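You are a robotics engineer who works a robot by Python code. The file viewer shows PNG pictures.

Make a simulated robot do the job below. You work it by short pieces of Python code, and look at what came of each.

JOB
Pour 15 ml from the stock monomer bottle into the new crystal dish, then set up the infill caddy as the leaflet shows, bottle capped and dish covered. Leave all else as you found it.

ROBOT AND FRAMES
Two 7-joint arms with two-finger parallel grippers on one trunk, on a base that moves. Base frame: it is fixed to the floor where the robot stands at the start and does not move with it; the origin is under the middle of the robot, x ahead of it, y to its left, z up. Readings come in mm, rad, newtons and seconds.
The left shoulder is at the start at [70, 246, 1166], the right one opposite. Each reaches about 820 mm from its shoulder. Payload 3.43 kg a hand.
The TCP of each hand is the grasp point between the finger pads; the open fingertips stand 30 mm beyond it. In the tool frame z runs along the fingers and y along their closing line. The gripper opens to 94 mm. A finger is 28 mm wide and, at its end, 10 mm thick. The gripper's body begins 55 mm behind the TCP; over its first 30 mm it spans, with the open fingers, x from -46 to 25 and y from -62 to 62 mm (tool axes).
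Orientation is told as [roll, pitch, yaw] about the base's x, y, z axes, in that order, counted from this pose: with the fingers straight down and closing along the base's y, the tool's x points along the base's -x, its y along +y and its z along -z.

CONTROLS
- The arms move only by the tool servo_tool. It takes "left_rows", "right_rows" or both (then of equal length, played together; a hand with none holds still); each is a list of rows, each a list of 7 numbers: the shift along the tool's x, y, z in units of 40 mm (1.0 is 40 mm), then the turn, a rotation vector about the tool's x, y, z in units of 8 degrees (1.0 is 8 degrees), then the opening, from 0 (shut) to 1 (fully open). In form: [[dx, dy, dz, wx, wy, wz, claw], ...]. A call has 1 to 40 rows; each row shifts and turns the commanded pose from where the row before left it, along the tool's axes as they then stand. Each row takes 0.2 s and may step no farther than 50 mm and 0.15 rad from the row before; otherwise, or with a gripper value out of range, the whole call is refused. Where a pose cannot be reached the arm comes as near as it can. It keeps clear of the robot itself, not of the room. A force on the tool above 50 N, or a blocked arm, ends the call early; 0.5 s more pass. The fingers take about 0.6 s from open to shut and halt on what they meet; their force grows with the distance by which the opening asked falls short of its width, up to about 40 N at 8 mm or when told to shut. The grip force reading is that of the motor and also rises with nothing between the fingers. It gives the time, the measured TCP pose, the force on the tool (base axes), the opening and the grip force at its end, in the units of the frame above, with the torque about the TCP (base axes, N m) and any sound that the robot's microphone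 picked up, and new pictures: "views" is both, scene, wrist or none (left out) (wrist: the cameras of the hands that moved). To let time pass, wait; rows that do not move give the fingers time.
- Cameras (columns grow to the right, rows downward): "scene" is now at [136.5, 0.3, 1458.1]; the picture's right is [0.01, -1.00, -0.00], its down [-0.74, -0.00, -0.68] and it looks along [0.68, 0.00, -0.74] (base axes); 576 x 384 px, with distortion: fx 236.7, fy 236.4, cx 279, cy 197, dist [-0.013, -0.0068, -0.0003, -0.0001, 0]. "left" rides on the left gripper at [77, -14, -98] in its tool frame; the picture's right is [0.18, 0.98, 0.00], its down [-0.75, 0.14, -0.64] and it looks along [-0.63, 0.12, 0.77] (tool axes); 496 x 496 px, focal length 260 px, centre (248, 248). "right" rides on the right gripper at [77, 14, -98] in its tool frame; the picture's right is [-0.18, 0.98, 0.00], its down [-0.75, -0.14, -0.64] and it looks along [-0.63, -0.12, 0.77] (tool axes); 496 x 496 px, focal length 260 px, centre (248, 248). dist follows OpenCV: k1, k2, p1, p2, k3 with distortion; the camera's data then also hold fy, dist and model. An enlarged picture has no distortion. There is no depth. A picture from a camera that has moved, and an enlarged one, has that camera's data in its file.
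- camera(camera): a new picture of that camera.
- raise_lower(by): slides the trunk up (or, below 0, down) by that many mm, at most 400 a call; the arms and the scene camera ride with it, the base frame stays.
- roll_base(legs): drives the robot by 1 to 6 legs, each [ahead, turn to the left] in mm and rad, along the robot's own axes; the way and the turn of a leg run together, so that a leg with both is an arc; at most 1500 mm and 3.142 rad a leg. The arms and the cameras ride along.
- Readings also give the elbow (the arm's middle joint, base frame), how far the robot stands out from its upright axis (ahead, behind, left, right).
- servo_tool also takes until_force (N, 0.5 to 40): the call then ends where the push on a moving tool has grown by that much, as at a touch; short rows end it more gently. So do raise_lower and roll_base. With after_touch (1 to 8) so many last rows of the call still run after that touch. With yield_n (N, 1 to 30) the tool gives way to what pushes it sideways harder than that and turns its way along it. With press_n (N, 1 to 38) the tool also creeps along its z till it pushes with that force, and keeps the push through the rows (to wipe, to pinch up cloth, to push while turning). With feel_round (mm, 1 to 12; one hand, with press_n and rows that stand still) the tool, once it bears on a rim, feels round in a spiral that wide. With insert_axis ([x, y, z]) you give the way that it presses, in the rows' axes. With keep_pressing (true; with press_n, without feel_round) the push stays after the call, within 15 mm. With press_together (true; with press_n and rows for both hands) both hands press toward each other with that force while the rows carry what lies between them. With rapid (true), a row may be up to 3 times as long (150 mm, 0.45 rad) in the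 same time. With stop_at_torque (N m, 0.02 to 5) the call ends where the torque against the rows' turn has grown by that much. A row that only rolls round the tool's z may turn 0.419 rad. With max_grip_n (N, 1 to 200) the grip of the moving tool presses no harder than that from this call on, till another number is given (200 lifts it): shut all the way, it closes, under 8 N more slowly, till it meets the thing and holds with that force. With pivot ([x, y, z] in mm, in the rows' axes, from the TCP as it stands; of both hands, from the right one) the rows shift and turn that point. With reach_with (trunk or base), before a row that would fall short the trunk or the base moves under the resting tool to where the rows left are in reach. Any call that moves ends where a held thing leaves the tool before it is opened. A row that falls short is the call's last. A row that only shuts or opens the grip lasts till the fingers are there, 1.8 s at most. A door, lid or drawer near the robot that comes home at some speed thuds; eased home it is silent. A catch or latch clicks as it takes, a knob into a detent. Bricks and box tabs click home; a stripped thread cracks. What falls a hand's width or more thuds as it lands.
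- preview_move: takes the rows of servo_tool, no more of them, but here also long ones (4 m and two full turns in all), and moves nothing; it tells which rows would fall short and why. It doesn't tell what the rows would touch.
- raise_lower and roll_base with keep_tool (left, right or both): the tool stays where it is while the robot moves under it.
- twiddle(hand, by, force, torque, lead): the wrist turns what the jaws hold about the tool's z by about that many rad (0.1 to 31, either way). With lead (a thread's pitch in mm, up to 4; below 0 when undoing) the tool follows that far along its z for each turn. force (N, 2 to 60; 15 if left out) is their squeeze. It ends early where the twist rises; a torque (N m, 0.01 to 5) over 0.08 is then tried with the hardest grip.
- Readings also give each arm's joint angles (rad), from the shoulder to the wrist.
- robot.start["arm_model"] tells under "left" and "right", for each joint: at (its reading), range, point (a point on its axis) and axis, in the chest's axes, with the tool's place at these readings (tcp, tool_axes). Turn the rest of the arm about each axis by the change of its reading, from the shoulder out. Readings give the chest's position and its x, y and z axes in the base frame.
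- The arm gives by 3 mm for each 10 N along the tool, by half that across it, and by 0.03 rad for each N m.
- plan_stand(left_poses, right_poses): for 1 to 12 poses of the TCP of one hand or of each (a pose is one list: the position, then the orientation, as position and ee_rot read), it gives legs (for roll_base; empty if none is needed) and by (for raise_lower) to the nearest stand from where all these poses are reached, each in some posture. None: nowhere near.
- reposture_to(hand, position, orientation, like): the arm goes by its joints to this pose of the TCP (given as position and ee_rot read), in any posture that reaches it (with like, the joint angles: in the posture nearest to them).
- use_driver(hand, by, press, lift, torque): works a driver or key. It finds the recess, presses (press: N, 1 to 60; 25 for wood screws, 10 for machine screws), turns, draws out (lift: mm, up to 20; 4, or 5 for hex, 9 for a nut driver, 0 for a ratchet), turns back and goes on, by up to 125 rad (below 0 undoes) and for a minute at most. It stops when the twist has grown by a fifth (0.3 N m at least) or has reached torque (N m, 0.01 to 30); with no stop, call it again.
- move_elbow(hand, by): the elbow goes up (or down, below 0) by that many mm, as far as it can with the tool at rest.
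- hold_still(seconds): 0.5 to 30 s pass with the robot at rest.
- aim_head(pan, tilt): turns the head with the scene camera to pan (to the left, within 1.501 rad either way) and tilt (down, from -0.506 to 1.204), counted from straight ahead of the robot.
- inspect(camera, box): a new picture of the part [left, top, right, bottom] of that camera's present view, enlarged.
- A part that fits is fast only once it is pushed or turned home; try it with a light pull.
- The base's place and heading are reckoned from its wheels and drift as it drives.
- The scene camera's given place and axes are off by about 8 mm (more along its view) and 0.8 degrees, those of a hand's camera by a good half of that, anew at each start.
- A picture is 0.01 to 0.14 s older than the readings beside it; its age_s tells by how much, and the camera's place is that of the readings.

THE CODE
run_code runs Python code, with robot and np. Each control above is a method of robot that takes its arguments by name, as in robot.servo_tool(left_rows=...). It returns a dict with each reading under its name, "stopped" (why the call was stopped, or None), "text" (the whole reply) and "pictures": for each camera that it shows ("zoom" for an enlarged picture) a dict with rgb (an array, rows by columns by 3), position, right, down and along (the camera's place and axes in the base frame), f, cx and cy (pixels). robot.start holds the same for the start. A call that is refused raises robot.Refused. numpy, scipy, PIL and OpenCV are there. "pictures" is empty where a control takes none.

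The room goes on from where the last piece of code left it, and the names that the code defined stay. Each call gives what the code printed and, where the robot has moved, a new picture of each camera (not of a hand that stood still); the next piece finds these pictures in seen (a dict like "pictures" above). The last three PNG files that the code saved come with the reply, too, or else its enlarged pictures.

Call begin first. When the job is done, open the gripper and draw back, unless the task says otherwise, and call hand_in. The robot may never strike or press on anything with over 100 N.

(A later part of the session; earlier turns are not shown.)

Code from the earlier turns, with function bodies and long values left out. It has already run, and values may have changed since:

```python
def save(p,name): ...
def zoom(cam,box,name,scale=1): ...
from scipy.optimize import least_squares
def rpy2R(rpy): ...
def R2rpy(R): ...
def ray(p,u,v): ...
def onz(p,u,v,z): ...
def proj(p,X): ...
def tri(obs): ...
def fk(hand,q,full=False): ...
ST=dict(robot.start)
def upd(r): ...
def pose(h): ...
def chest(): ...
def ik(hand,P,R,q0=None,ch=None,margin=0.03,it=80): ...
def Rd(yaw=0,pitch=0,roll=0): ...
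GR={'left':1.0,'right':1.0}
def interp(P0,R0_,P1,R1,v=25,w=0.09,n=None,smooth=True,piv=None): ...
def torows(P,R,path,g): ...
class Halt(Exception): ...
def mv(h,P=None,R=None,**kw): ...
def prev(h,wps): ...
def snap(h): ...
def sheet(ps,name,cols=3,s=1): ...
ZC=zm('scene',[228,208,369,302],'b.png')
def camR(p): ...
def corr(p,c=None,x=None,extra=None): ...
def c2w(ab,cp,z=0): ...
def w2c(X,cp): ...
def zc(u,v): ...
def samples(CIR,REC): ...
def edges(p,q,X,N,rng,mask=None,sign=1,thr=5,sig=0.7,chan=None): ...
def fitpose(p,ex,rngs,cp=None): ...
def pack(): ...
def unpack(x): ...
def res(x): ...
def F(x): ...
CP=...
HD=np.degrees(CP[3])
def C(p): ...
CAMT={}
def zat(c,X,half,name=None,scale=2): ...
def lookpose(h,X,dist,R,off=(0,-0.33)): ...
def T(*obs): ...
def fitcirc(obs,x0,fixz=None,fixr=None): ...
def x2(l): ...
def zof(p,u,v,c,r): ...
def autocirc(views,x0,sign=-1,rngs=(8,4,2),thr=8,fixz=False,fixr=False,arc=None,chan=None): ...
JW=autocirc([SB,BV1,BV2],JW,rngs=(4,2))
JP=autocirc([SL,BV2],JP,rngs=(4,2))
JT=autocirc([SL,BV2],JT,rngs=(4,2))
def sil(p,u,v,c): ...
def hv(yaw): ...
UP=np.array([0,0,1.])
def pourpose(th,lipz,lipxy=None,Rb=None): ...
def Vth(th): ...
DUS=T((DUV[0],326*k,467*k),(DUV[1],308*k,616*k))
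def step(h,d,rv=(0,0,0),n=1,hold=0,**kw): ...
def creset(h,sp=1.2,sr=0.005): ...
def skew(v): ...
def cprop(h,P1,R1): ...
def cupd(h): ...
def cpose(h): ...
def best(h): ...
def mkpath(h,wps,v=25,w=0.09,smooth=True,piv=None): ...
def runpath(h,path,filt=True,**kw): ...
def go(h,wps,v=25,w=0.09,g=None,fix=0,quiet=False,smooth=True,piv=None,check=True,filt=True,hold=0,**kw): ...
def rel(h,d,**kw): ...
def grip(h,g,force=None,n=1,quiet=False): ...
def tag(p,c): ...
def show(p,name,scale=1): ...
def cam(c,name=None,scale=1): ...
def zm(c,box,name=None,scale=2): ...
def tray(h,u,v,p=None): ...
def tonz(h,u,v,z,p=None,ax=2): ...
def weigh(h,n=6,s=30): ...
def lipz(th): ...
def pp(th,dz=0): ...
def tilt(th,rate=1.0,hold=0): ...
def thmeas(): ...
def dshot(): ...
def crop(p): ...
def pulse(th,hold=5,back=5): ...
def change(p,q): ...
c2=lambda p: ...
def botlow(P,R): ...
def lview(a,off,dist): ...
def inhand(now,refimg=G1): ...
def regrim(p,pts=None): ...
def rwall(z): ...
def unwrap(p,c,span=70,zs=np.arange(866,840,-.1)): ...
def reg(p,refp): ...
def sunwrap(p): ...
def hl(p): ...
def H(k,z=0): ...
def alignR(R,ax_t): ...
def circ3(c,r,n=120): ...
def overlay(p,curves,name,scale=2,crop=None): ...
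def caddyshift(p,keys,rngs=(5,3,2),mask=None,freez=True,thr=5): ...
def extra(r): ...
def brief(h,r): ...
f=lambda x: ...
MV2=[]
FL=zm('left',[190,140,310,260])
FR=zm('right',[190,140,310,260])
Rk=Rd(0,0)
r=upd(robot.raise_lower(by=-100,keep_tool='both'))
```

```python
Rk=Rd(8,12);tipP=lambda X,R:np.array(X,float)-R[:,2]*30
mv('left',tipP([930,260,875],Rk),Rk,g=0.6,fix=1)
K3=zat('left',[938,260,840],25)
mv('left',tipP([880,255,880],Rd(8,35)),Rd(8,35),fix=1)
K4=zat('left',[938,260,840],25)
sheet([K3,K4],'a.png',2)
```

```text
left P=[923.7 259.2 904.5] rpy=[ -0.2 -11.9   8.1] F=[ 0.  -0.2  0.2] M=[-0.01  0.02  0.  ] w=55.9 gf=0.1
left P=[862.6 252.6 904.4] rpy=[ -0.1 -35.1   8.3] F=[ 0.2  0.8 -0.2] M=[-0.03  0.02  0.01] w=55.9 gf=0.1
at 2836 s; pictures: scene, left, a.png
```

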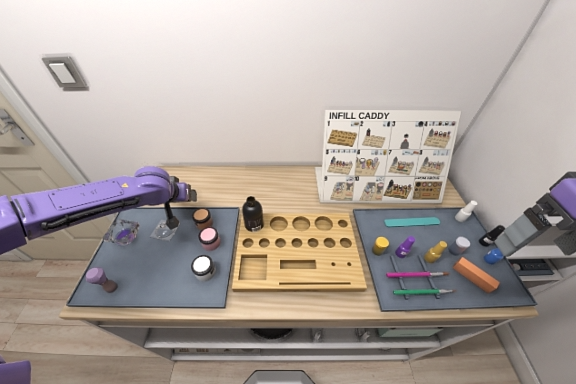

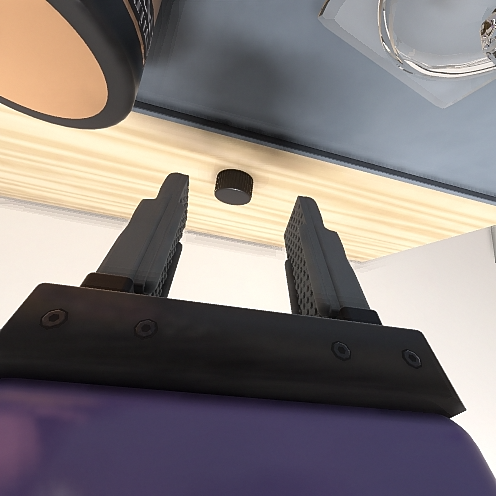

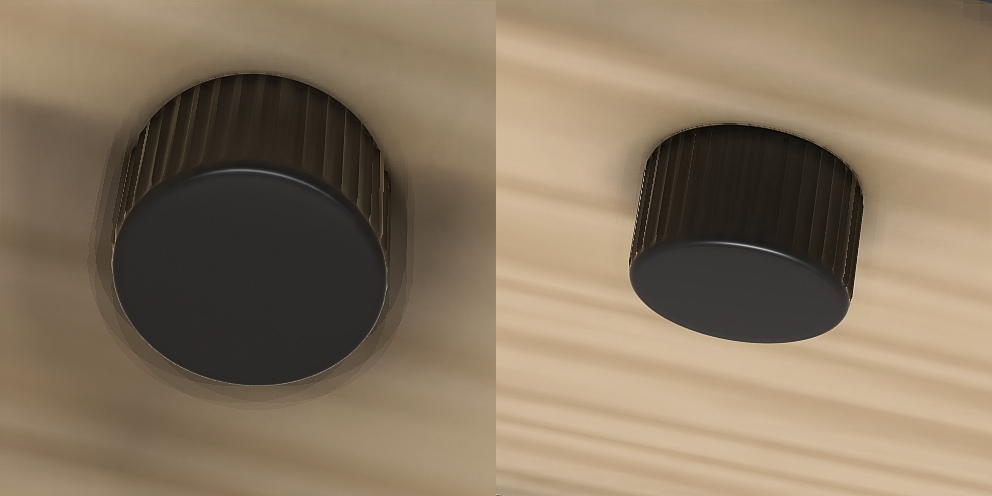

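```python
CAP=fitcirc([(K3,x2([(113,262),(386,285),(240,163),(258,384),(160,350),(345,352)])),(K4,x2([(629-496,268),(850-496,300),(730-496,236),(768-496,343),(680-496,325)]))],[938,260,845,14.3])
print(zof(K3,2*252,2*74,CAP,CAP[3]),zof(K4,2*(738-496),2*124,CAP,CAP[3]))
def boxpts(x,y,z,s=7):
    g=[np.linspace(a,b,max(2,int((b-a)/s)+2)) for a,b in(x,y,z)];G=np.stack(np.meshgrid(*g,indexing='ij'),-1).reshape(-1,3)
    lo=np.array([x[0],y[0],z[0]]);hi=np.array([x[1],y[1],z[1]]);return G[(np.isclose(G,lo)|np.isclose(G,hi)).any(1)]
_HP={}
def handpts(h,g):
    key=(h,round(g,2))
    if key in _HP:return _HP[key]
    w=g*47;parts={}
    parts['finger']=np.vstack([boxpts((-14,14),(w,w+10),(8,30),5)*[1,s,1] for s in(1,-1)]+[boxpts((-14,14),(w,w+15),(-55,8))*[1,s,1] for s in(1,-1)])
    parts['body']=np.vstack([boxpts((-25,25),(-62,62),(-85,-55),9),boxpts((-46,-25),(-20,20),(-100,-55),9),boxpts((-32,32),(-52,52),(-125,-85),12)])
    t=np.linspace(0,2*np.pi,16,endpoint=False);parts['wrist']=np.vstack([np.c_[48*np.cos(t),48*np.sin(t),np.full(16,z)] for z in range(-230,-114,19)])
    tc,Rc=CAMT[h];parts['camera']=np.vstack([tc+boxpts((-24,24),(-24,24),(-32,3),9)@Rc.T,boxpts((40,85),(-20,20),(-140,-118),12)])
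    _HP[key]=(np.vstack(list(parts.values())),np.concatenate([[k]*len(v) for k,v in parts.items()]));return _HP[key]
CYL={'bottle':[(807.7,18.6,30,930),(807.7,18.6,25,945),(807.7,18.6,14.5,972)],'whitejar':[(*JW[:2],27,885)],'pink':[(*JP[:2],27,885)],'tan':[(*JT[:2],27,885)],'duster':[(*DUS[:2],20,928)],'dish':[(743.5,403.5,49,880)],'lid':[(752,282,48,850),(752,282,10,875)]}
BOX={'caddy':(c2w([-0.,0],CP)[0][:2],CP[3],(-122,122),(-167,173),857.5),'mats':(CP[:2],CP[3],(-160,135),(-590,590),841),'counter':(CP[:2],CP[3],(-160,400),(-610,600),832),'wall':(CP[:2],CP[3],(370,900),(-2000,2000),3000),'leaflet':(CP[:2],CP[3],(140,300),(-545,-80),1090),'shelf':(CP[:2],CP[3],(60,900),(-1300,-620),3000)}
def clear(h,path,g=None,ignore=(),held=None):
    pts,names=handpts(h,GR[h] if g is None else g)
    if held is not None:pts=np.vstack([pts,held]);names=np.r_[names,['held']*len(held)]
    out={}
    for P,R in path:
        X=P+pts@R.T
        for k,cs in CYL.items():
            if k in ignore:continue
            for x,y,r_,zt in cs:
                a=np.hypot(X[:,0]-x,X[:,1]-y)-r_;b=X[:,2]-zt;d=np.hypot(np.maximum(a,0),np.maximum(b,0))+np.minimum(np.maximum(a,b),0);i=d.argmin()
                if d[i]<out.get(k,(1e9,))[0]:out[k]=(round(float(d[i]),1),str(names[i]))
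        for k,(o,yw,ar,br,zt) in BOX.items():
            if k in ignore:continue
            c,s=np.cos(yw),np.sin(yw);A=c*(X[:,0]-o[0])+s*(X[:,1]-o[1]);B_=-s*(X[:,0]-o[0])+c*(X[:,1]-o[1])
            D=np.stack([np.maximum(ar[0]-A,A-ar[1]),np.maximum(br[0]-B_,B_-br[1]),X[:,2]-zt],1);d=np.linalg.norm(np.maximum(D,0),axis=1)+np.minimum(D.max(1),0);i=d.argmin()
            if d[i]<out.get(k,(1e9,))[0]:out[k]=(round(float(d[i]),1),str(names[i]))
    return dict(sorted(out.items(),key=lambda kv:kv[1][0]))
HELD={'left':None,'right':None}
_go=go
def go(h,wps,ignore=(),mind=4,**kw):
    P,R,path=mkpath(h,wps,6,0.04,False,kw.get('piv'));c=clear(h,path,kw.get('g'),ignore,HELD[h]);near={k:v for k,v in c.items() if v[0]<mind}
    if near:
        c0=clear(h,[(P,R)],kw.get('g'),ignore,HELD[h]);near={k:v for k,v in near.items() if v[0]<c0[k][0]-1.5}
    if near:raise Halt('too near: %s'%near)
    return _go(h,wps,**kw)
pS=cam('scene');q=corr(pS)
print('wall',[w2c(onz(q,u,v,832),CP) for u,v in[(142,166),(300,168)]],'leaflet',[w2c(onz(q,u,v,832),CP) for u,v in[(321,203),(442,203),(316,168)]],'mat',[w2c(onz(q,u,v,838),CP) for u,v in[(120,208),(68,305),(466,209),(535,307)]])
for z in(1000,1050,1100):print(z,[w2c(onz(q,u,v,z),CP) for u,v in[(324,112),(461,113)]])
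print(clear('left',[cpose('left')]))
```

```text
circle [935.95 259.92 847.67  14.64] rms 0.32
[832.3] [814.2 831.7]
wall [array([386.9, 612.6]), array([371.92, -24.7 ])] leaflet [array([187.84, -86.23]), array([ 186.56, -506.88]), array([371.76, -88.28])] mat [array([161.43, 597.14]), array([-155.65,  589.04]), array([ 154.38, -571.4 ]), array([-164.89, -584.41])]
1000 [array([ 503.38, -113.99]), array([ 499.95, -643.68])]
1050 [array([409.12, -95.03]), array([ 406.07, -565.93])]
1100 [array([314.87, -76.06]), array([ 312.2 , -488.19])]
{'tan': (27.6, 'finger'), 'mats': (36.8, 'finger'), 'counter': (39.9, 'finger'), 'pink': (46.1, 'camera'), 'lid': (46.8, 'camera'), 'whitejar': (75.3, 'camera'), 'dish': (84.8, 'body'), 'bottle': (135.3, 'body'), 'caddy': (147.6, 'body'), 'duster': (151.6, 'camera'), 'wall': (186.4, 'finger'), 'leaflet': (380.1, 'body'), 'shelf': (917.2, 'body')}
at 2836 s; pictures: none, as the robot has not moved
```

```python
BOX['leaflet']=(CP[:2],CP[3],(183,260),(-512,-76),990);BOX['leaflet2']=(CP[:2],CP[3],(255,380),(-512,-76),1105)
BOX['mats']=(CP[:2],CP[3],(-165,162),(-590,600),839)
mv('left',tipP([930,260,880],Rk),Rk,quiet=True)
Pk=tipP([936.8,260,838.5],Rk)
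mv('left',Pk+UP*20,Rk,v=10,quiet=True,fix=1)
mv('left',Pk,Rk,v=5,mind=2,until_force=4)
grip('left',0,15,n=2)
rel('left',[0,0,90],v=12,quiet=True)
mv('left',tipP([680,255,930],Rk),Rk,quiet=True)
mv('left',tipP([680,255,856],Rk),Rk,v=15,quiet=True)
r=rel('left',[0,0,-18],v=1.5,until_force=2.5,smooth=False,ignore=('mats','counter'))
print('mat is higher than the counter by',best('left')[0][2]-Pk[2])
```

```text
left P=[930.  259.4 868.1] rpy=[  0.1 -11.9   7.7] F=[ 0.  -0.5 -0.4] M=[-0.01  0.02  0.02] w=55.9 gf=0.0
left P=[930.1 259.2 868.1] rpy=[  0.1 -11.9   7.7] F=[-0.01 -0.22  0.07] M=[-0.02 -0.01 -0.01] w=28.9 gf=12.4
left P=[673.5 253.  876.5] rpy=[  0.3 -11.9   7.6] F=[ 0.3 -0.7  0.5] M=[ 0.   -0.03  0.03] w=28.9 gf=11.9 STOP stopped in row 9 (left hand): the force on the tool changed by as much as was asked
mat is higher than the counter by 8.655571977985801
at 2856 s; pictures: scene, left
```

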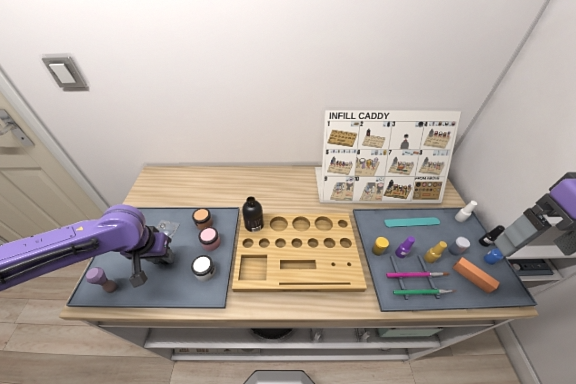

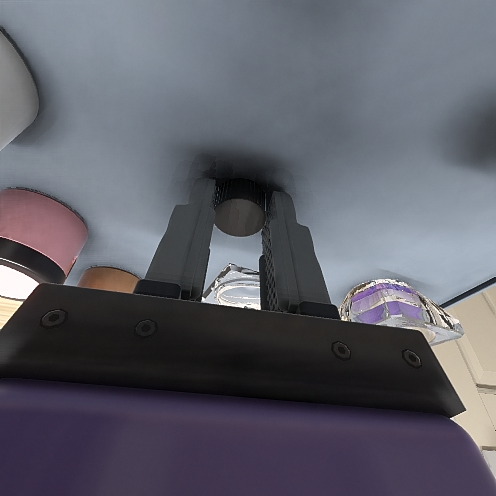

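```python
BOX['mats']=(CP[:2],CP[3],(-165,162),(-590,600),840)
c0=best('left')[0]+best('left')[1][:,2]*30-[0.8,0,0]
grip('left',0.55,quiet=True,n=2)
rel('left',[0,0,30],v=8,quiet=True,ignore=('mats',))
KK=[]
for yw in(-90,0):
    mv('left',[c0[0],c0[1],895],Rd(yw,0),quiet=True,fix=1);KK.append(zat('left',[c0[0],c0[1],850],25))
sheet(KK,'a.png',2)
def capfit(p,x0):
    t=np.radians(np.arange(-80,81,8));q=corr(p);az=np.arctan2(x0[1]-q['position'][1],x0[0]-q['position'][0]);N=np.stack([np.cos(t+az),np.sin(t+az),0*t],1);x=np.array(x0[:2],float)
    for rng in(25,10,4):
        ok,e,n=edges(p,q,np.r_[x,x0[2]]+x0[3]*N,N,rng,None,1,3)
        s=least_squares(lambda y:((proj(q,np.r_[y,x0[2]]+x0[3]*N[ok])-e[ok])*n[ok]).sum(1),x,loss='cauchy',f_scale=rng/6);x=s.x
    print(x,ok.sum(),np.median(np.abs(s.fun)).round(2));return x
cs=[capfit(p,[c0[0],c0[1],855.0,14.5]) for p in KK]
```

```text
[679.74 255.65] 21 0.11
[680.1  254.17] 21 0.18
at 2869 s; pictures: scene, left, a.png
```

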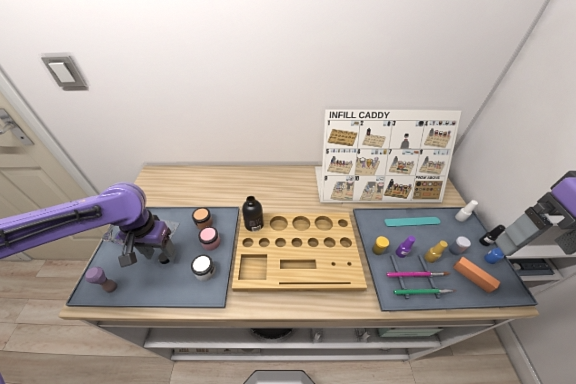

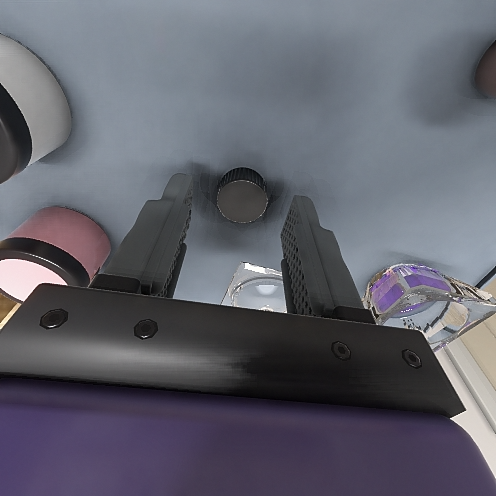

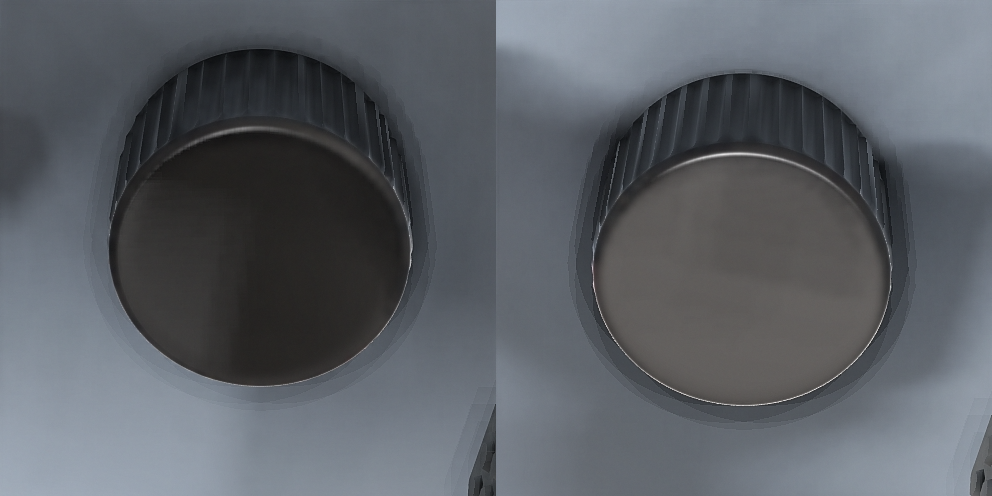

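```python
Pc=np.array([680.2,254.7,873.0])
mv('left',Pc+UP*20,Rd(-90,0),quiet=True,fix=1)
mv('left',Pc,Rd(-90,0),v=5,quiet=True,mind=2,fix=1)
grip('left',0,10,n=2);grip('left',0.45,quiet=True,n=2)
mv('left',Pc,Rd(0,0),w=.12,quiet=True,mind=2)
grip('left',0,20,n=2)
KG=zm('left',[195,160,285,250],'a.png',1)
print(capfit(KG,[Pc[0],Pc[1],855.2,14.5])-best('left')[0][:2])
rel('left',[0,0,60],v=10,quiet=True,ignore=('mats',))
mv('left',[740,200,1060],Rd(0,0),quiet=True)
for ps in(35,50,65):
    R=Rd(ps+180,-85);P=np.array([807.7,18.6,913.])-R[:,2]*8
    q=None
    for Pi,Ri in [([640,-330,1080],Rd(90,0)),([640,-330,1080],Rd(180,0)),([660,-250,1050],Rd(ps+180,-30)),(P-R[:,2]*70+UP*40,R),(P,R)]:
        q,e1,e2,el=ik('right',Pi,Ri,q)
    print(ps,q,round(e1,1),el,list(clear('right',[(P,R)],1).items())[:3])
```

```text
Traceback (most recent call last):
  File "code65", line 4, in <module>
    mv('left',Pc,Rd(-90,0),v=5,quiet=True,mind=2,fix=1)
    ~~^^^^^^^^^^^^^^^^^^^^^^^^^^^^^^^^^^^^^^^^^^^^^^^^^
  File "code8", line 53, in mv
    def mv(h,P=None,R=None,**kw): return go(h,[(P,R)],**kw)
                                         ~~^^^^^^^^^^^^^^^^
  File "code62", line 42, in go
    if near:raise Halt('too near: %s'%near)
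            ^^^^^^^^^^^^^^^^^^^^^^^^^^^^^^^
Halt: too near: {'lid': (-7.0, 'finger')}
at 2874 s; pictures: scene, left
```

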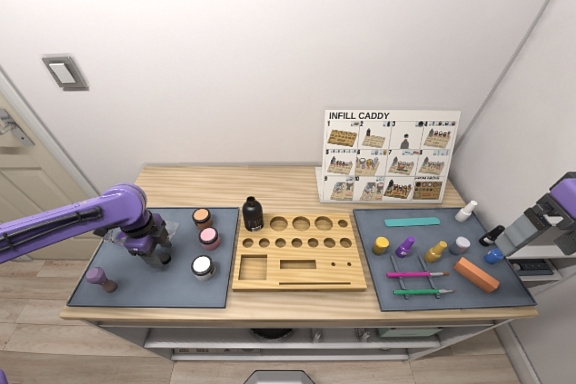

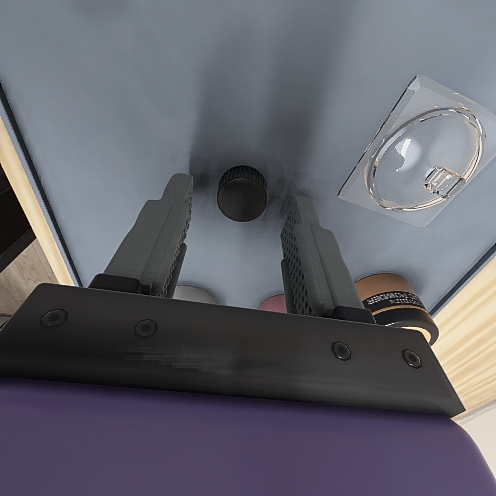

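```python
p=cam('left');cs=np.array([onz(corr(p),u,v,842) for u,v in[(337,197),(416,74),(423,227)]]);print(cs);lc=(cs[1]+cs[2])/2
CYL['lid']=[(lc[0],lc[1],48,850),(lc[0],lc[1],30,860),(lc[0],lc[1],10,875)];print(lc,clear('left',[(Pc,Rd(-90,0))],0.45))
mv('left',Pc,Rd(-90,0),v=5,quiet=True,mind=2,fix=1,g=0.45)
grip('left',0,10,n=2);grip('left',0.42,quiet=True,n=2)
mv('left',Pc,Rd(0,0),w=.12,quiet=True,mind=2)
grip('left',0,20,n=2)
KG=zm('left',[195,160,285,250],'a.png',1)
print(capfit(KG,[Pc[0],Pc[1],855.2,14.5])-best('left')[0][:2])
rel('left',[0,0,60],v=10,quiet=True,ignore=('mats',))
mv('left',[740,200,1060],Rd(0,0),quiet=True)
for ps in(35,50,65):
    R=Rd(ps+180,-85);P=np.array([807.7,18.6,913.])-R[:,2]*8
    q=None
    for Pi,Ri in [([640,-330,1080],Rd(90,0)),([640,-330,1080],Rd(180,0)),([660,-250,1050],Rd(ps+180,-30)),(P-R[:,2]*70+UP*40,R),(P,R)]:
        q,e1,e2,el=ik('right',Pi,Ri,q)
    print(ps,q,round(e1,1),el,list(clear('right',[(P,R)],1).items())[:3])
```

```text
[[740.24 263.98 842.  ]
 [749.8  331.7  842.  ]
 [806.87 254.34 842.  ]]
[778.33 293.02 842.  ] {'mats': (3.0, 'finger'), 'counter': (11.0, 'finger'), 'lid': (23.3, 'finger'), 'duster': (42.2, 'camera'), 'whitejar': (65.8, 'body'), 'pink': (69.2, 'body'), 'tan': (73.2, 'body'), 'dish': (74.1, 'camera'), 'caddy': (173.0, 'body'), 'bottle': (188.4, 'body'), 'wall': (336.4, 'body'), 'leaflet': (449.5, 'body'), 'leaflet2': (480.4, 'body'), 'shelf': (953.8, 'body')}
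left P=[680.3 254.3 873.1] rpy=[  0.3   0.2 -89.8] F=[-0.15 -0.06  0.25] M=[-0.01  0.    0.02] w=29.0 gf=8.6
left P=[680.  254.7 872.6] rpy=[0.2 0.  0.1] F=[-0.03 -0.23  0.1 ] M=[0.   0.01 0.03] w=28.8 gf=19.7
[681.04 254.94] 19 0.13
[1.03 0.27]
35 [ 0.16  0.07  2.54  1.82 -2.83 -0.54 -2.97] 19.4 [ 418.54 -332.66  866.47] [('caddy', (15.2, 'body')), ('bottle', (17.0, 'finger')), ('mats', (32.7, 'body'))]
50 [ 0.37  0.32  2.29  1.76 -2.83 -0.33 -2.79] 0.0 [ 474.87 -395.08  893.87] [('caddy', (15.2, 'body')), ('bottle', (17.0, 'finger')), ('mats', (32.7, 'body'))]
65 [ 0.87  0.56  1.79  1.65 -2.36  0.03 -2.97] 0.0 [ 561.18 -448.28  985.74] [('caddy', (15.2, 'body')), ('bottle', (17.0, 'finger')), ('mats', (32.7, 'body'))]
at 2888 s; pictures: scene, left, a.png
```

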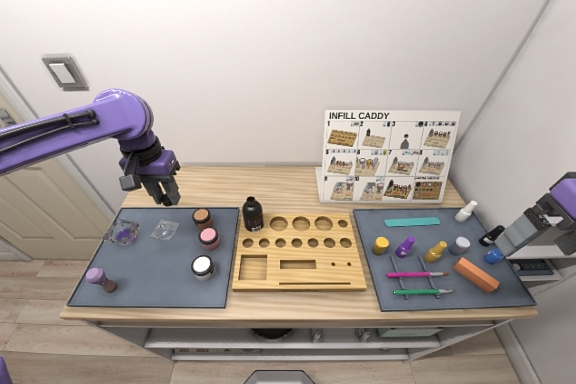

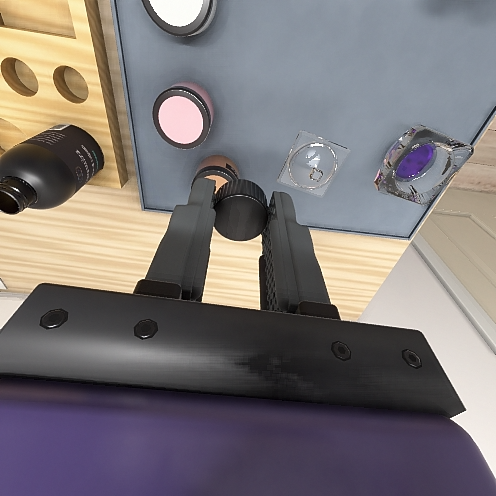

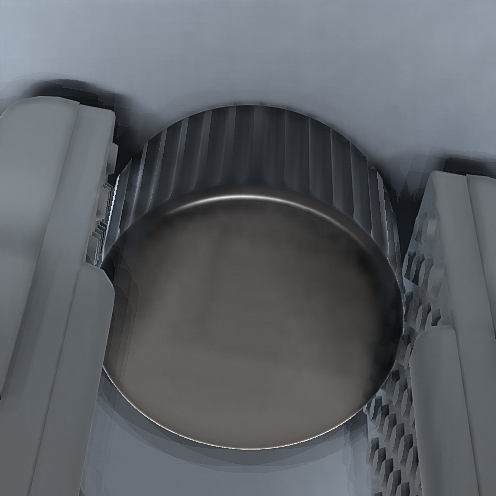

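```python
from scipy.spatial import cKDTree
BC=np.array([807.7,18.6,0.])
def handgap(PL,RL,gl,PR,RR,gr):
    a=PL+handpts('left',gl)[0]@RL.T;b=PR+handpts('right',gr)[0]@RR.T;return cKDTree(a).query(b)[0].min()
for ps in(30,45,60):
    R=Rd(ps,65);P=BC+UP*912-R[:,2]*19;q=None
    for Pi,Ri in [([660,-300,1080],Rd(ps,20)),(P-R[:,2]*70+UP*30,R),(P,R)]:
        q,e1,e2,el=ik('right',Pi,Ri,q)
    print(ps,q,round(e1,1),el,list(clear('right',[(P,R)],1).items())[:3],min(handgap(BC+UP*987,Rd(y,0),0.42,P,R,.63) for y in range(0,360,15)))
RH=Rd(45,65);PH=BC+UP*912-RH[:,2]*19
prev('right',[([660,-300,1080],Rd(45,20)),(PH-RH[:,2]*70+UP*30,RH),(PH,RH)])
print([round(ik('left',BC+UP*990,Rd(y,0))[1]) for y in range(60,-300,-30)])
```

```text
30 [ 1.2   0.42  1.5   1.88 -2.75 -1.22  1.77] 0.0 [ 611.5  -407.21 1046.15] [('caddy', (-3.6, 'camera')), ('mats', (13.9, 'camera')), ('bottle', (17.0, 'finger'))] 10.465520867946157
45 [ 1.08  0.53  1.65  1.88 -2.74 -0.83  1.3 ] 0.0 [ 591.52 -439.76 1027.39] [('caddy', (-3.6, 'camera')), ('mats', (13.9, 'camera')), ('bottle', (17.0, 'finger'))] 10.465520867946156
60 [ 1.06  0.59  1.72  1.8  -2.34 -0.51  0.64] 0.0 [ 584.49 -454.45 1027.34] [('caddy', (-3.6, 'camera')), ('mats', (13.9, 'camera')), ('bottle', (17.0, 'finger'))] 10.465520867946143
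every row is in reach
[0, 0, 0, 0, 0, 0, 0, 0, 42, 6, 0, 0]
at 2888 s; pictures: scene
```

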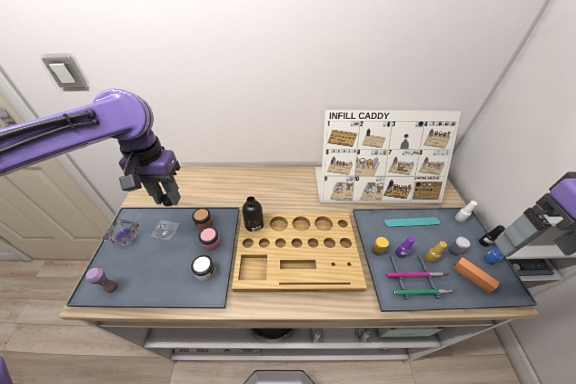

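```python
RH=Rd(45,60);PH=BC+UP*908-RH[:,2]*22
print(list(clear('right',[(PH,RH)],1).items())[:3],min(handgap(BC+UP*987,Rd(y,0),0.42,PH,RH,.63) for y in range(0,360,15)))
go('right',[([660,-300,1080],Rd(45,20)),(PH-RH[:,2]*60+UP*40,RH)],quiet=True)
print(ST['right_elbow'])
mv('right',PH-RH[:,2]*35,RH,v=12,fix=1)
RB=cam('right','a.png',2)
print([sil(RB,u,v,BC) for u,v in[]])
```

```text
[('caddy', (8.4, 'camera')), ('bottle', (17.0, 'finger')), ('mats', (25.9, 'camera'))] 6.607818366329781
[582.0, -478.3, 1066.0]
right P=[772.6 -16.6 936.5] rpy=[  0.2 -59.9  44.9] F=[-0.2  0.8  0.3] M=[ 0.01 -0.05 -0.01] w=94.0 gf=0.2
[]
at 2897 s; pictures: scene, right, a.png
```

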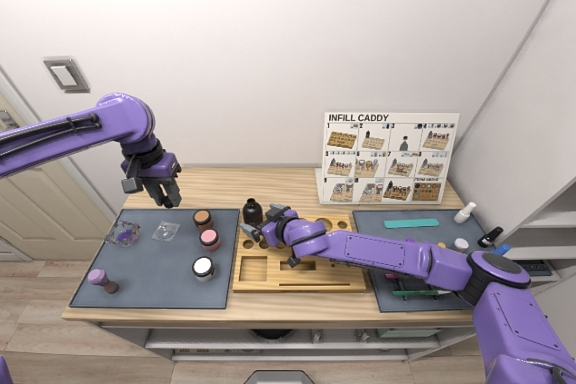

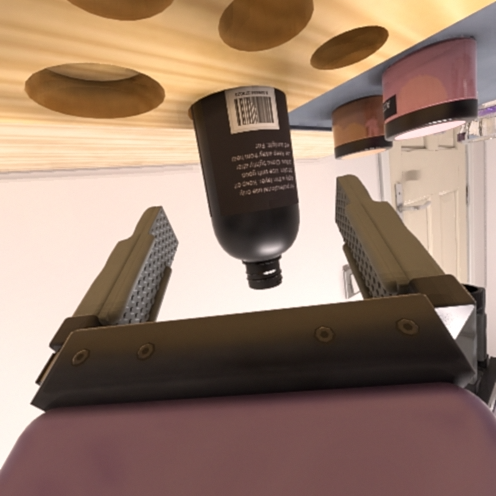

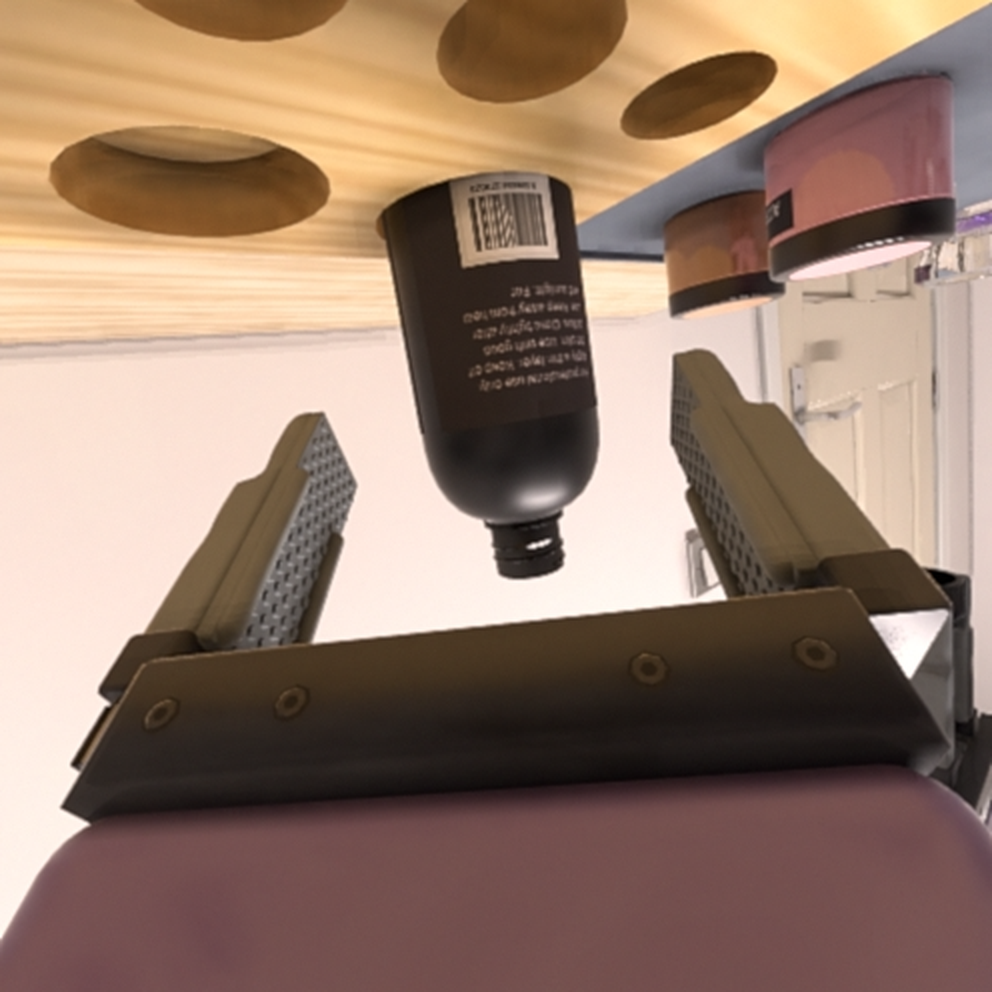

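```python
RL=Rd(-45,0)
mv('left',BC+UP*1050,RL,quiet=True)
mv('left',BC+UP*(970.5+33.3+8),RL,v=8,fix=1,ignore=('bottle',))
N1=zat('right',BC+UP*970,26);N2=zat('left',BC+UP*972,26)
def gam(p,g=.6):return np.clip(255*((p['rgb'] if isinstance(p,dict) else p)/255.)**g,0,255).astype(np.uint8)
sheet([gam(N1),gam(N2)],'a.png',2,1.5)
```

```text
left P=[ 807.    18.9 1011.6] rpy=[  0.1  -0.2 -45. ] F=[ 0.2  0.6 -0.7] M=[ 0.02 -0.03  0.01] w=28.8 gf=19.5
at 2903 s; pictures: scene, left, a.png
```

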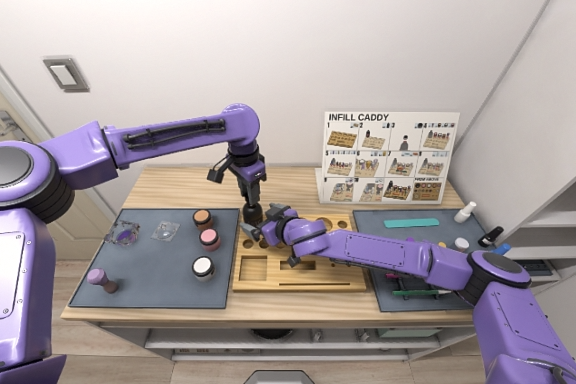

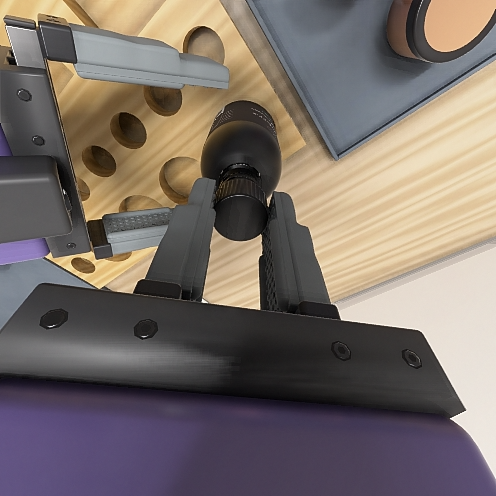

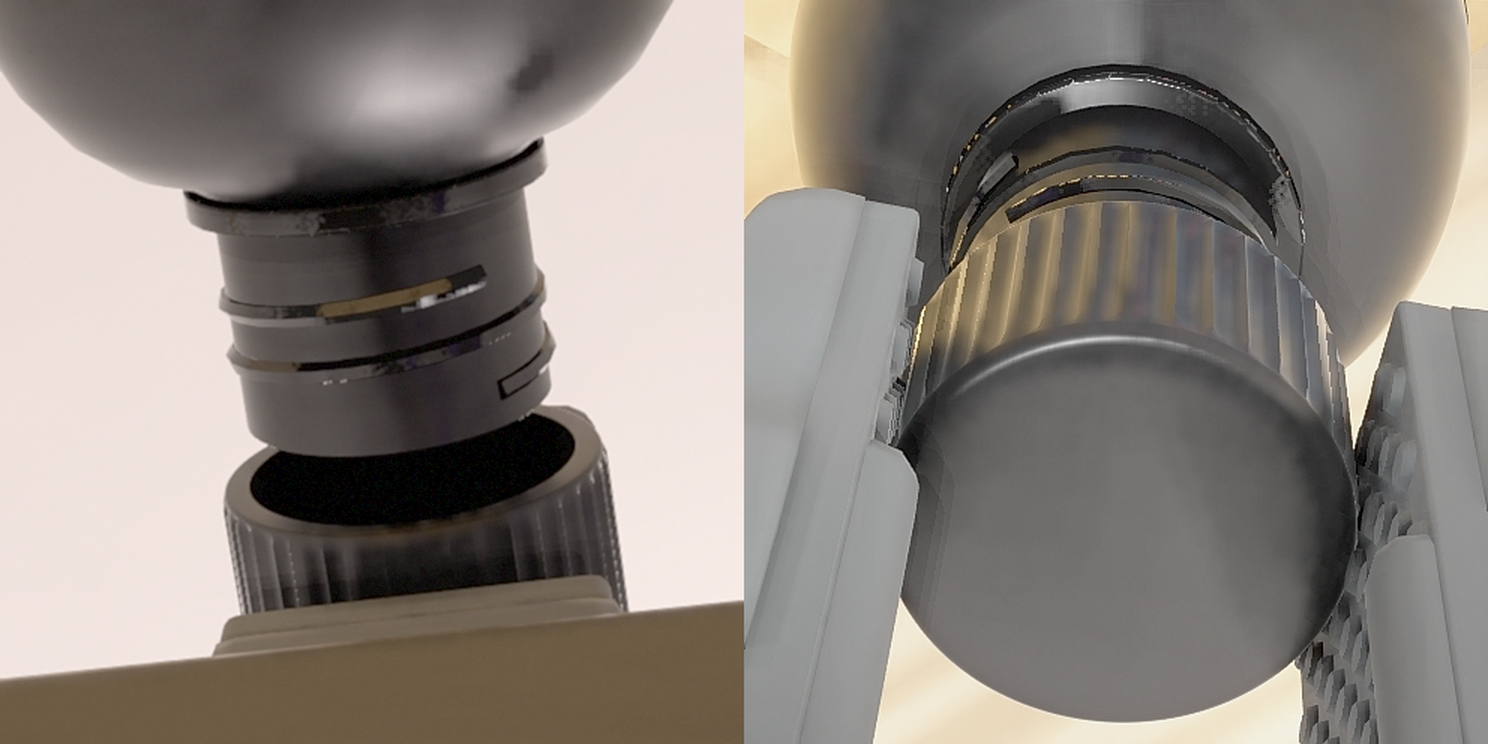

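```python
k=2/1.5
def lat(p,a,b,c):
    s1=sil(p,a[0]*k,a[1]*k,c);s2=sil(p,b[0]*k,b[1]*k,c);return np.array([(s2[0]-s1[0])/2,(s1[0]+s2[0])/2,(s1[1]+s2[1])/2])
print('right view (offset to image right, radius, z): neck',lat(N1,(245,425),(551,388),BC),'ring',lat(N1,(187,215),(547,165),BC),'cap',lat(N1,(225,520),(608,462),BC))
print('left view: ring',lat(N2,(201,200),(559,215),BC),'body',lat(N2,(46,80),(727,90),BC))
cp_=capfit(N2,[807.7,18.6,best('left')[0][2]-17.6,14.5]);print('cap lateral',(cp_-BC[:2])@hv(45)[:2],'along',(cp_-BC[:2])@hv(-45)[:2])
print('z mouth',zof(N1,400*k,453*k,BC,11.5),'threads',zof(N1,390*k,357*k,BC,12.2),zof(N1,380*k,300*k,BC,12.2),'ring top',zof(N1,370*k,228*k,BC,13.7),'cap bottom',zof(N1,420*k,530*k,BC,14.2))
```

```text
right view (offset to image right, radius, z): neck [  1.73  11.94 972.76] ring [  1.86  13.85 955.37] cap [  2.14  15.09 979.57]
left view: ring [  0.    13.91 951.26] body [  0.42  27.73 945.9 ]
[807.5   19.83] 19 0.12
cap lateral 0.7262698814451124 along -1.0068699523830835
z mouth [972.8 980.7] threads [965.3 972.6] [961.  967.6] ring top [955.3 961.8] cap bottom [977.8 988.6]
at 2903 s; pictures: none, as the robot has not moved
```

```python
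d=hv(-45)*0.35-hv(45)*0.7
rel('left',d+UP*-2,v=2,quiet=True,ignore=('bottle',))
r=rel('left',[0,0,-22],v=1,until_force=3,smooth=False,ignore=('bottle',))
upd(robot.hold_still(seconds=1));print(brief('left',ST))
N1=zat('right',BC+UP*966,26);N2=zat('left',BC+UP*966,26)
sheet([gam(N1),gam(N2)],'a.png',2,1.5)
```

```text
left P=[807.1  18.1 997.8] rpy=[  0.1  -0.2 -45. ] F=[0.3 0.7 0.2] M=[ 0.06 -0.02  0.  ] w=28.8 gf=18.9 STOP stopped in row 15 (left hand): the force on the tool changed by as much as was asked
left P=[806.9  17.8 998.1] rpy=[  0.2  -0.3 -45. ] F=[0.45 0.2  0.84] M=[ 0.06 -0.08  0.  ] w=28.8 gf=19.8
at 2908 s; pictures: scene, left, a.png
```

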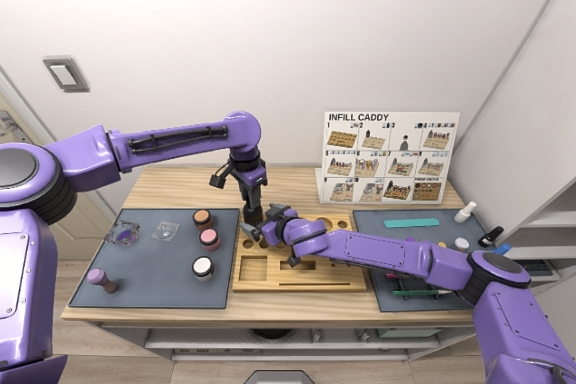

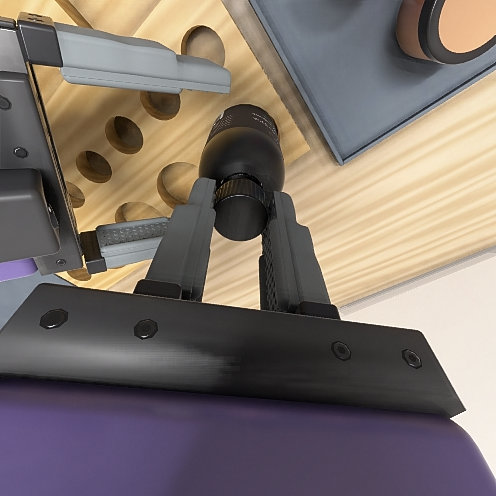

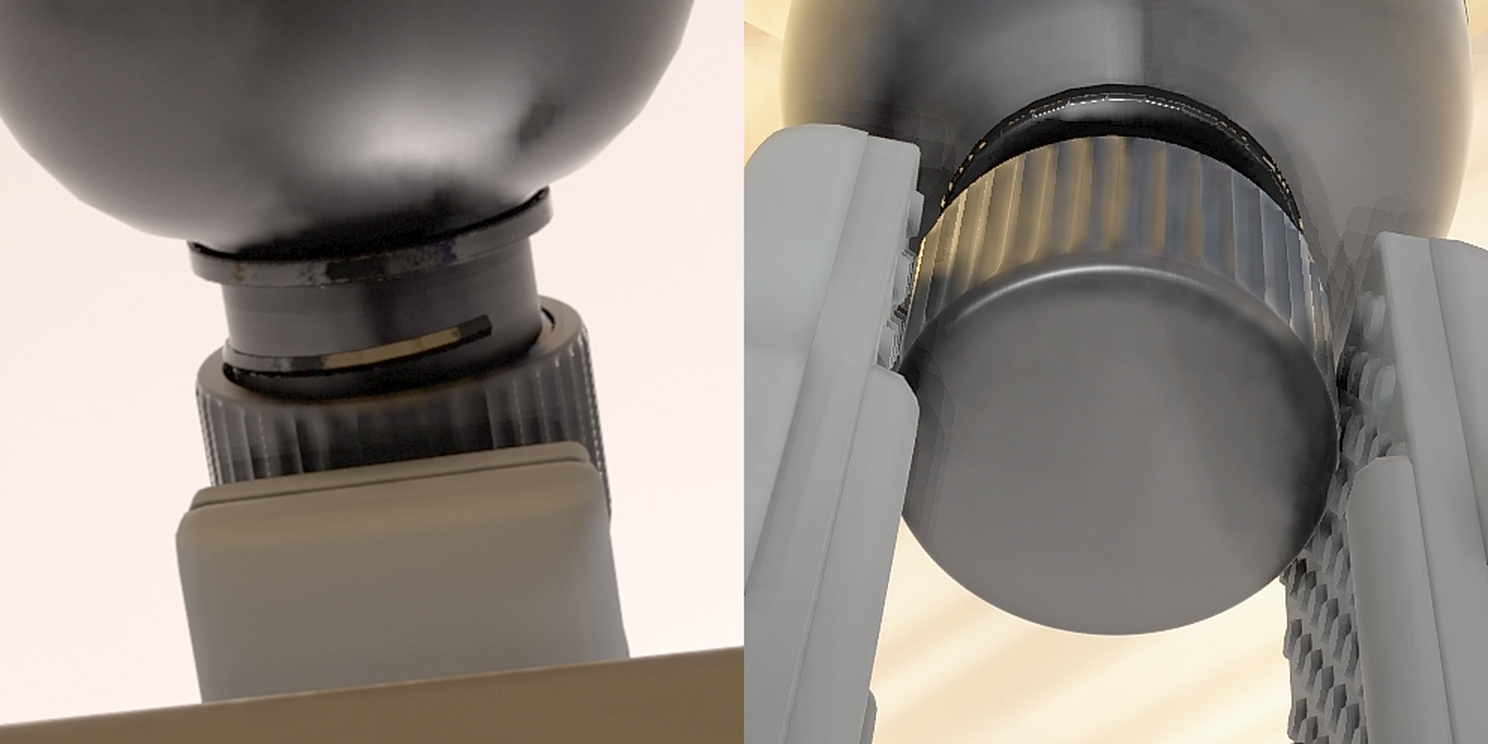

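```python
PH2=PH+RH[:,1]*0.9
mv('right',PH2,RH,v=6,fix=1)
grip('right',0,35,n=3)
upd(robot.hold_still(seconds=1));print(brief('left',ST));print(brief('right',ST))
print('gap',min(handgap(best('left')[0]-UP*8,Rd(y,0),0.42,*best('right'),.63) for y in range(0,360,15)))
z0=best('left')[0][2]
r=upd(robot.twiddle(hand='left',by=6.3,force=15,lead=3.5));print(brief('left',r));print(brief('right',r));creset('left')
N2=zat('left',BC+UP*966,26);N3=zat('scene',BC+UP*960,50)
sheet([gam(N2),gam(N3)],'a.png',2,1.2)
```

```text
right P=[794.    5.9 918.7] rpy=[  0.2 -59.8  45. ] F=[-0.2 -0.6  0. ] M=[-0.03 -0.04  0.01] w=94.0 gf=0.0
right P=[793.7   5.5 919. ] rpy=[ -0.1 -59.8  45.4] F=[-0.92 -0.2  -0.08] M=[-0.05 -0.04  0.04] w=55.3 gf=31.7
left P=[807.   17.9 998.1] rpy=[  0.2  -0.3 -44.9] F=[2.52 1.07 0.3 ] M=[ 0.05 -0.11  0.01] w=28.8 gf=19.7
right P=[793.7   5.5 919. ] rpy=[ -0.1 -59.8  45.4] F=[-3.21 -0.51  0.05] M=[-0.01 -0.05  0.02] w=55.3 gf=32.2
gap 5.731402105216273
left P=[807.   18.2 996.8] rpy=[ -0.3  -0.2 134. ] F=[-0.24  0.36 -0.54] M=[-0.03  0.01  0.  ] w=45.0 gf=0.2 | fingers rolled: 6.301 | strokes: 3
right P=[793.7   6.  918.7] rpy=[ -0.1 -59.8  45.3] F=[0.01 0.32 0.18] M=[-0.01  0.03  0.01] w=55.3 gf=32.3 | fingers rolled: 6.301 | strokes: 3
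at 2933 s; pictures: scene, right, left, a.png
```

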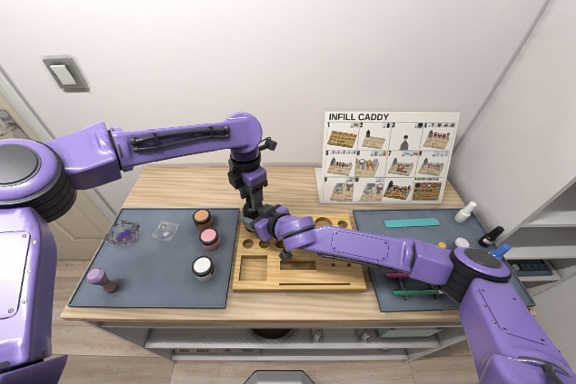

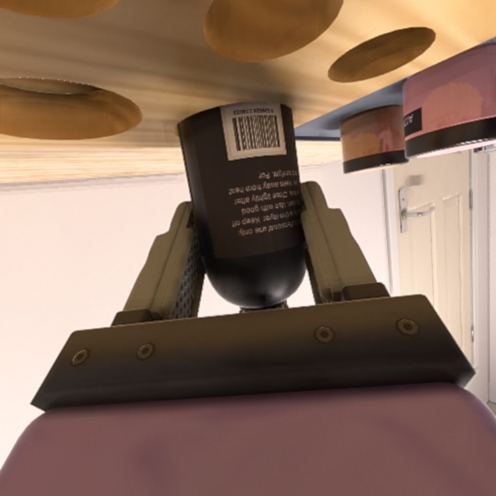

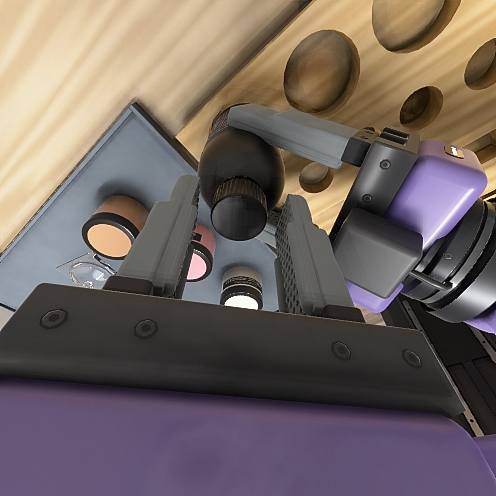

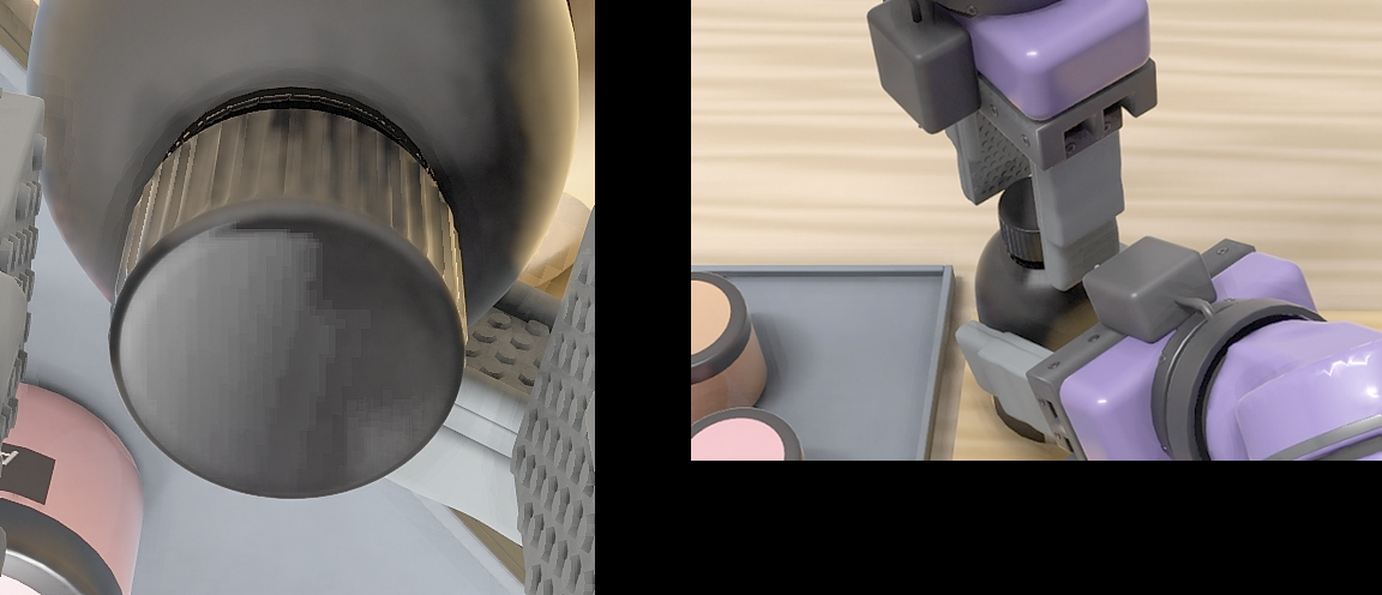

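```python
GR['left']=45/94
r=upd(robot.twiddle(hand='left',by=9,force=15,lead=3.0,torque=0.4));print(brief('left',r));print(brief('right',r));creset('left');GR['left']=r['left_grip_width']/94
N2=zat('left',BC+UP*966,26);N3=zat('scene',BC+UP*960,50)
sheet([gam(N2),gam(N3)],'a.png',2,1.2)
```

```text
left P=[806.9  18.4 994.6] rpy=[  -0.1    0.1 -131.5] F=[-0.7  -0.04  0.32] M=[-0.01  0.02 -0.01] w=44.6 gf=0.0 STOP the twist at the wrist rose to the torque asked for | fingers rolled: 1.623 | strokes: 3 | stopped: the twist at the wrist rose to the torque asked for
right P=[793.7   6.1 918.7] rpy=[ -0.1 -59.8  45.3] F=[ 0.57 -0.51  0.21] M=[ 0.05 -0.03  0.01] w=55.1 gf=31.1 STOP the twist at the wrist rose to the torque asked for | fingers rolled: 1.623 | strokes: 3 | stopped: the twist at the wrist rose to the torque asked for
at 2957 s; pictures: scene, left, a.png
```

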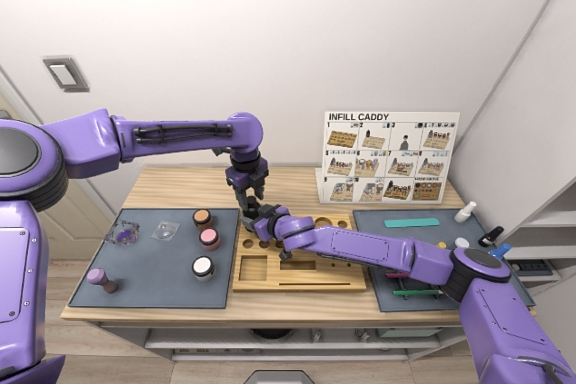

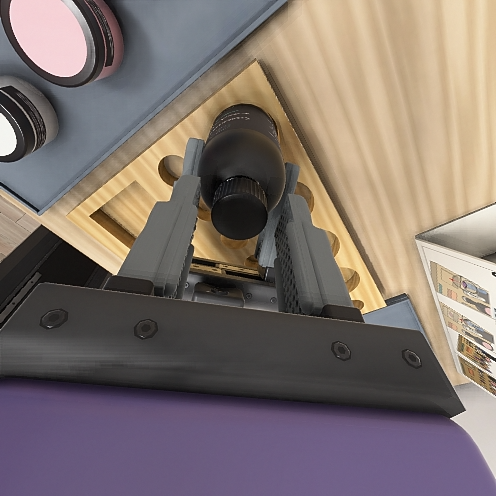

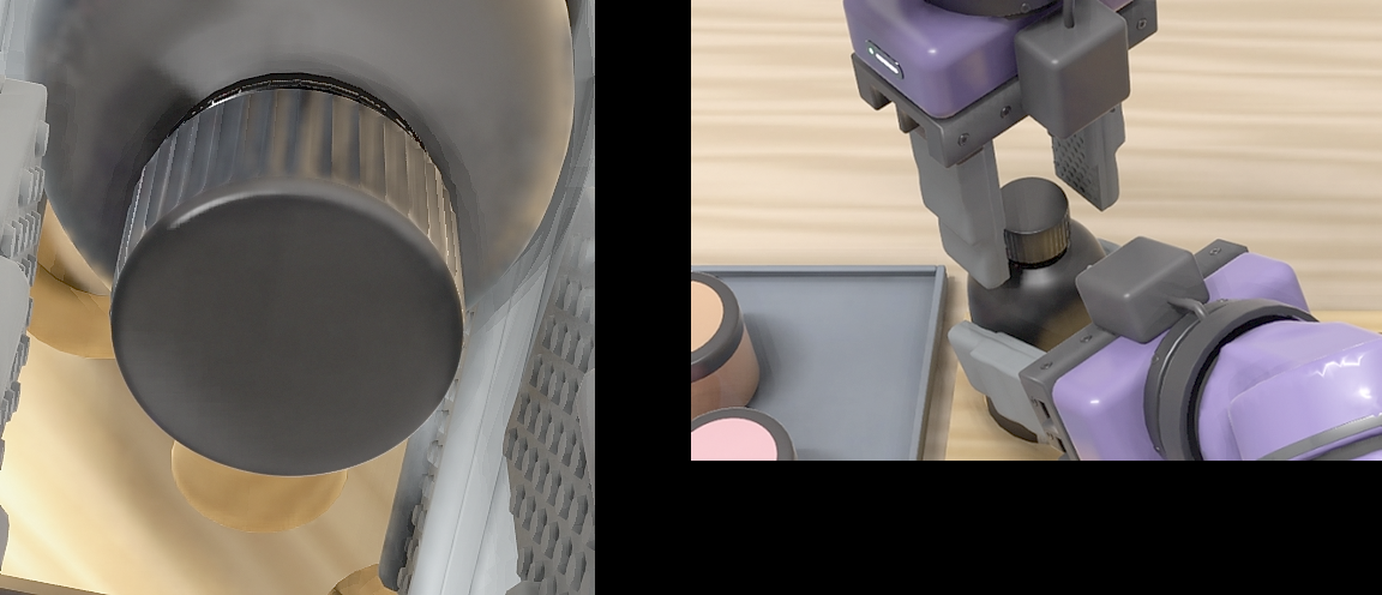

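```python
grip('right',1,quiet=True,n=2)
rel('left',[0,0,70],v=10,quiet=True,ignore=('bottle',))
mv('right',PH-RH[:,2]*35,RH,v=8,fix=1,quiet=True)
N1=zat('right',BC+UP*962,26)
N2=zat('left',BC+UP*966,26)
sheet([gam(N1),gam(N2)],'a.png',2,1.5)
```

```text
at 2963 s; pictures: scene, right, left, a.png
```

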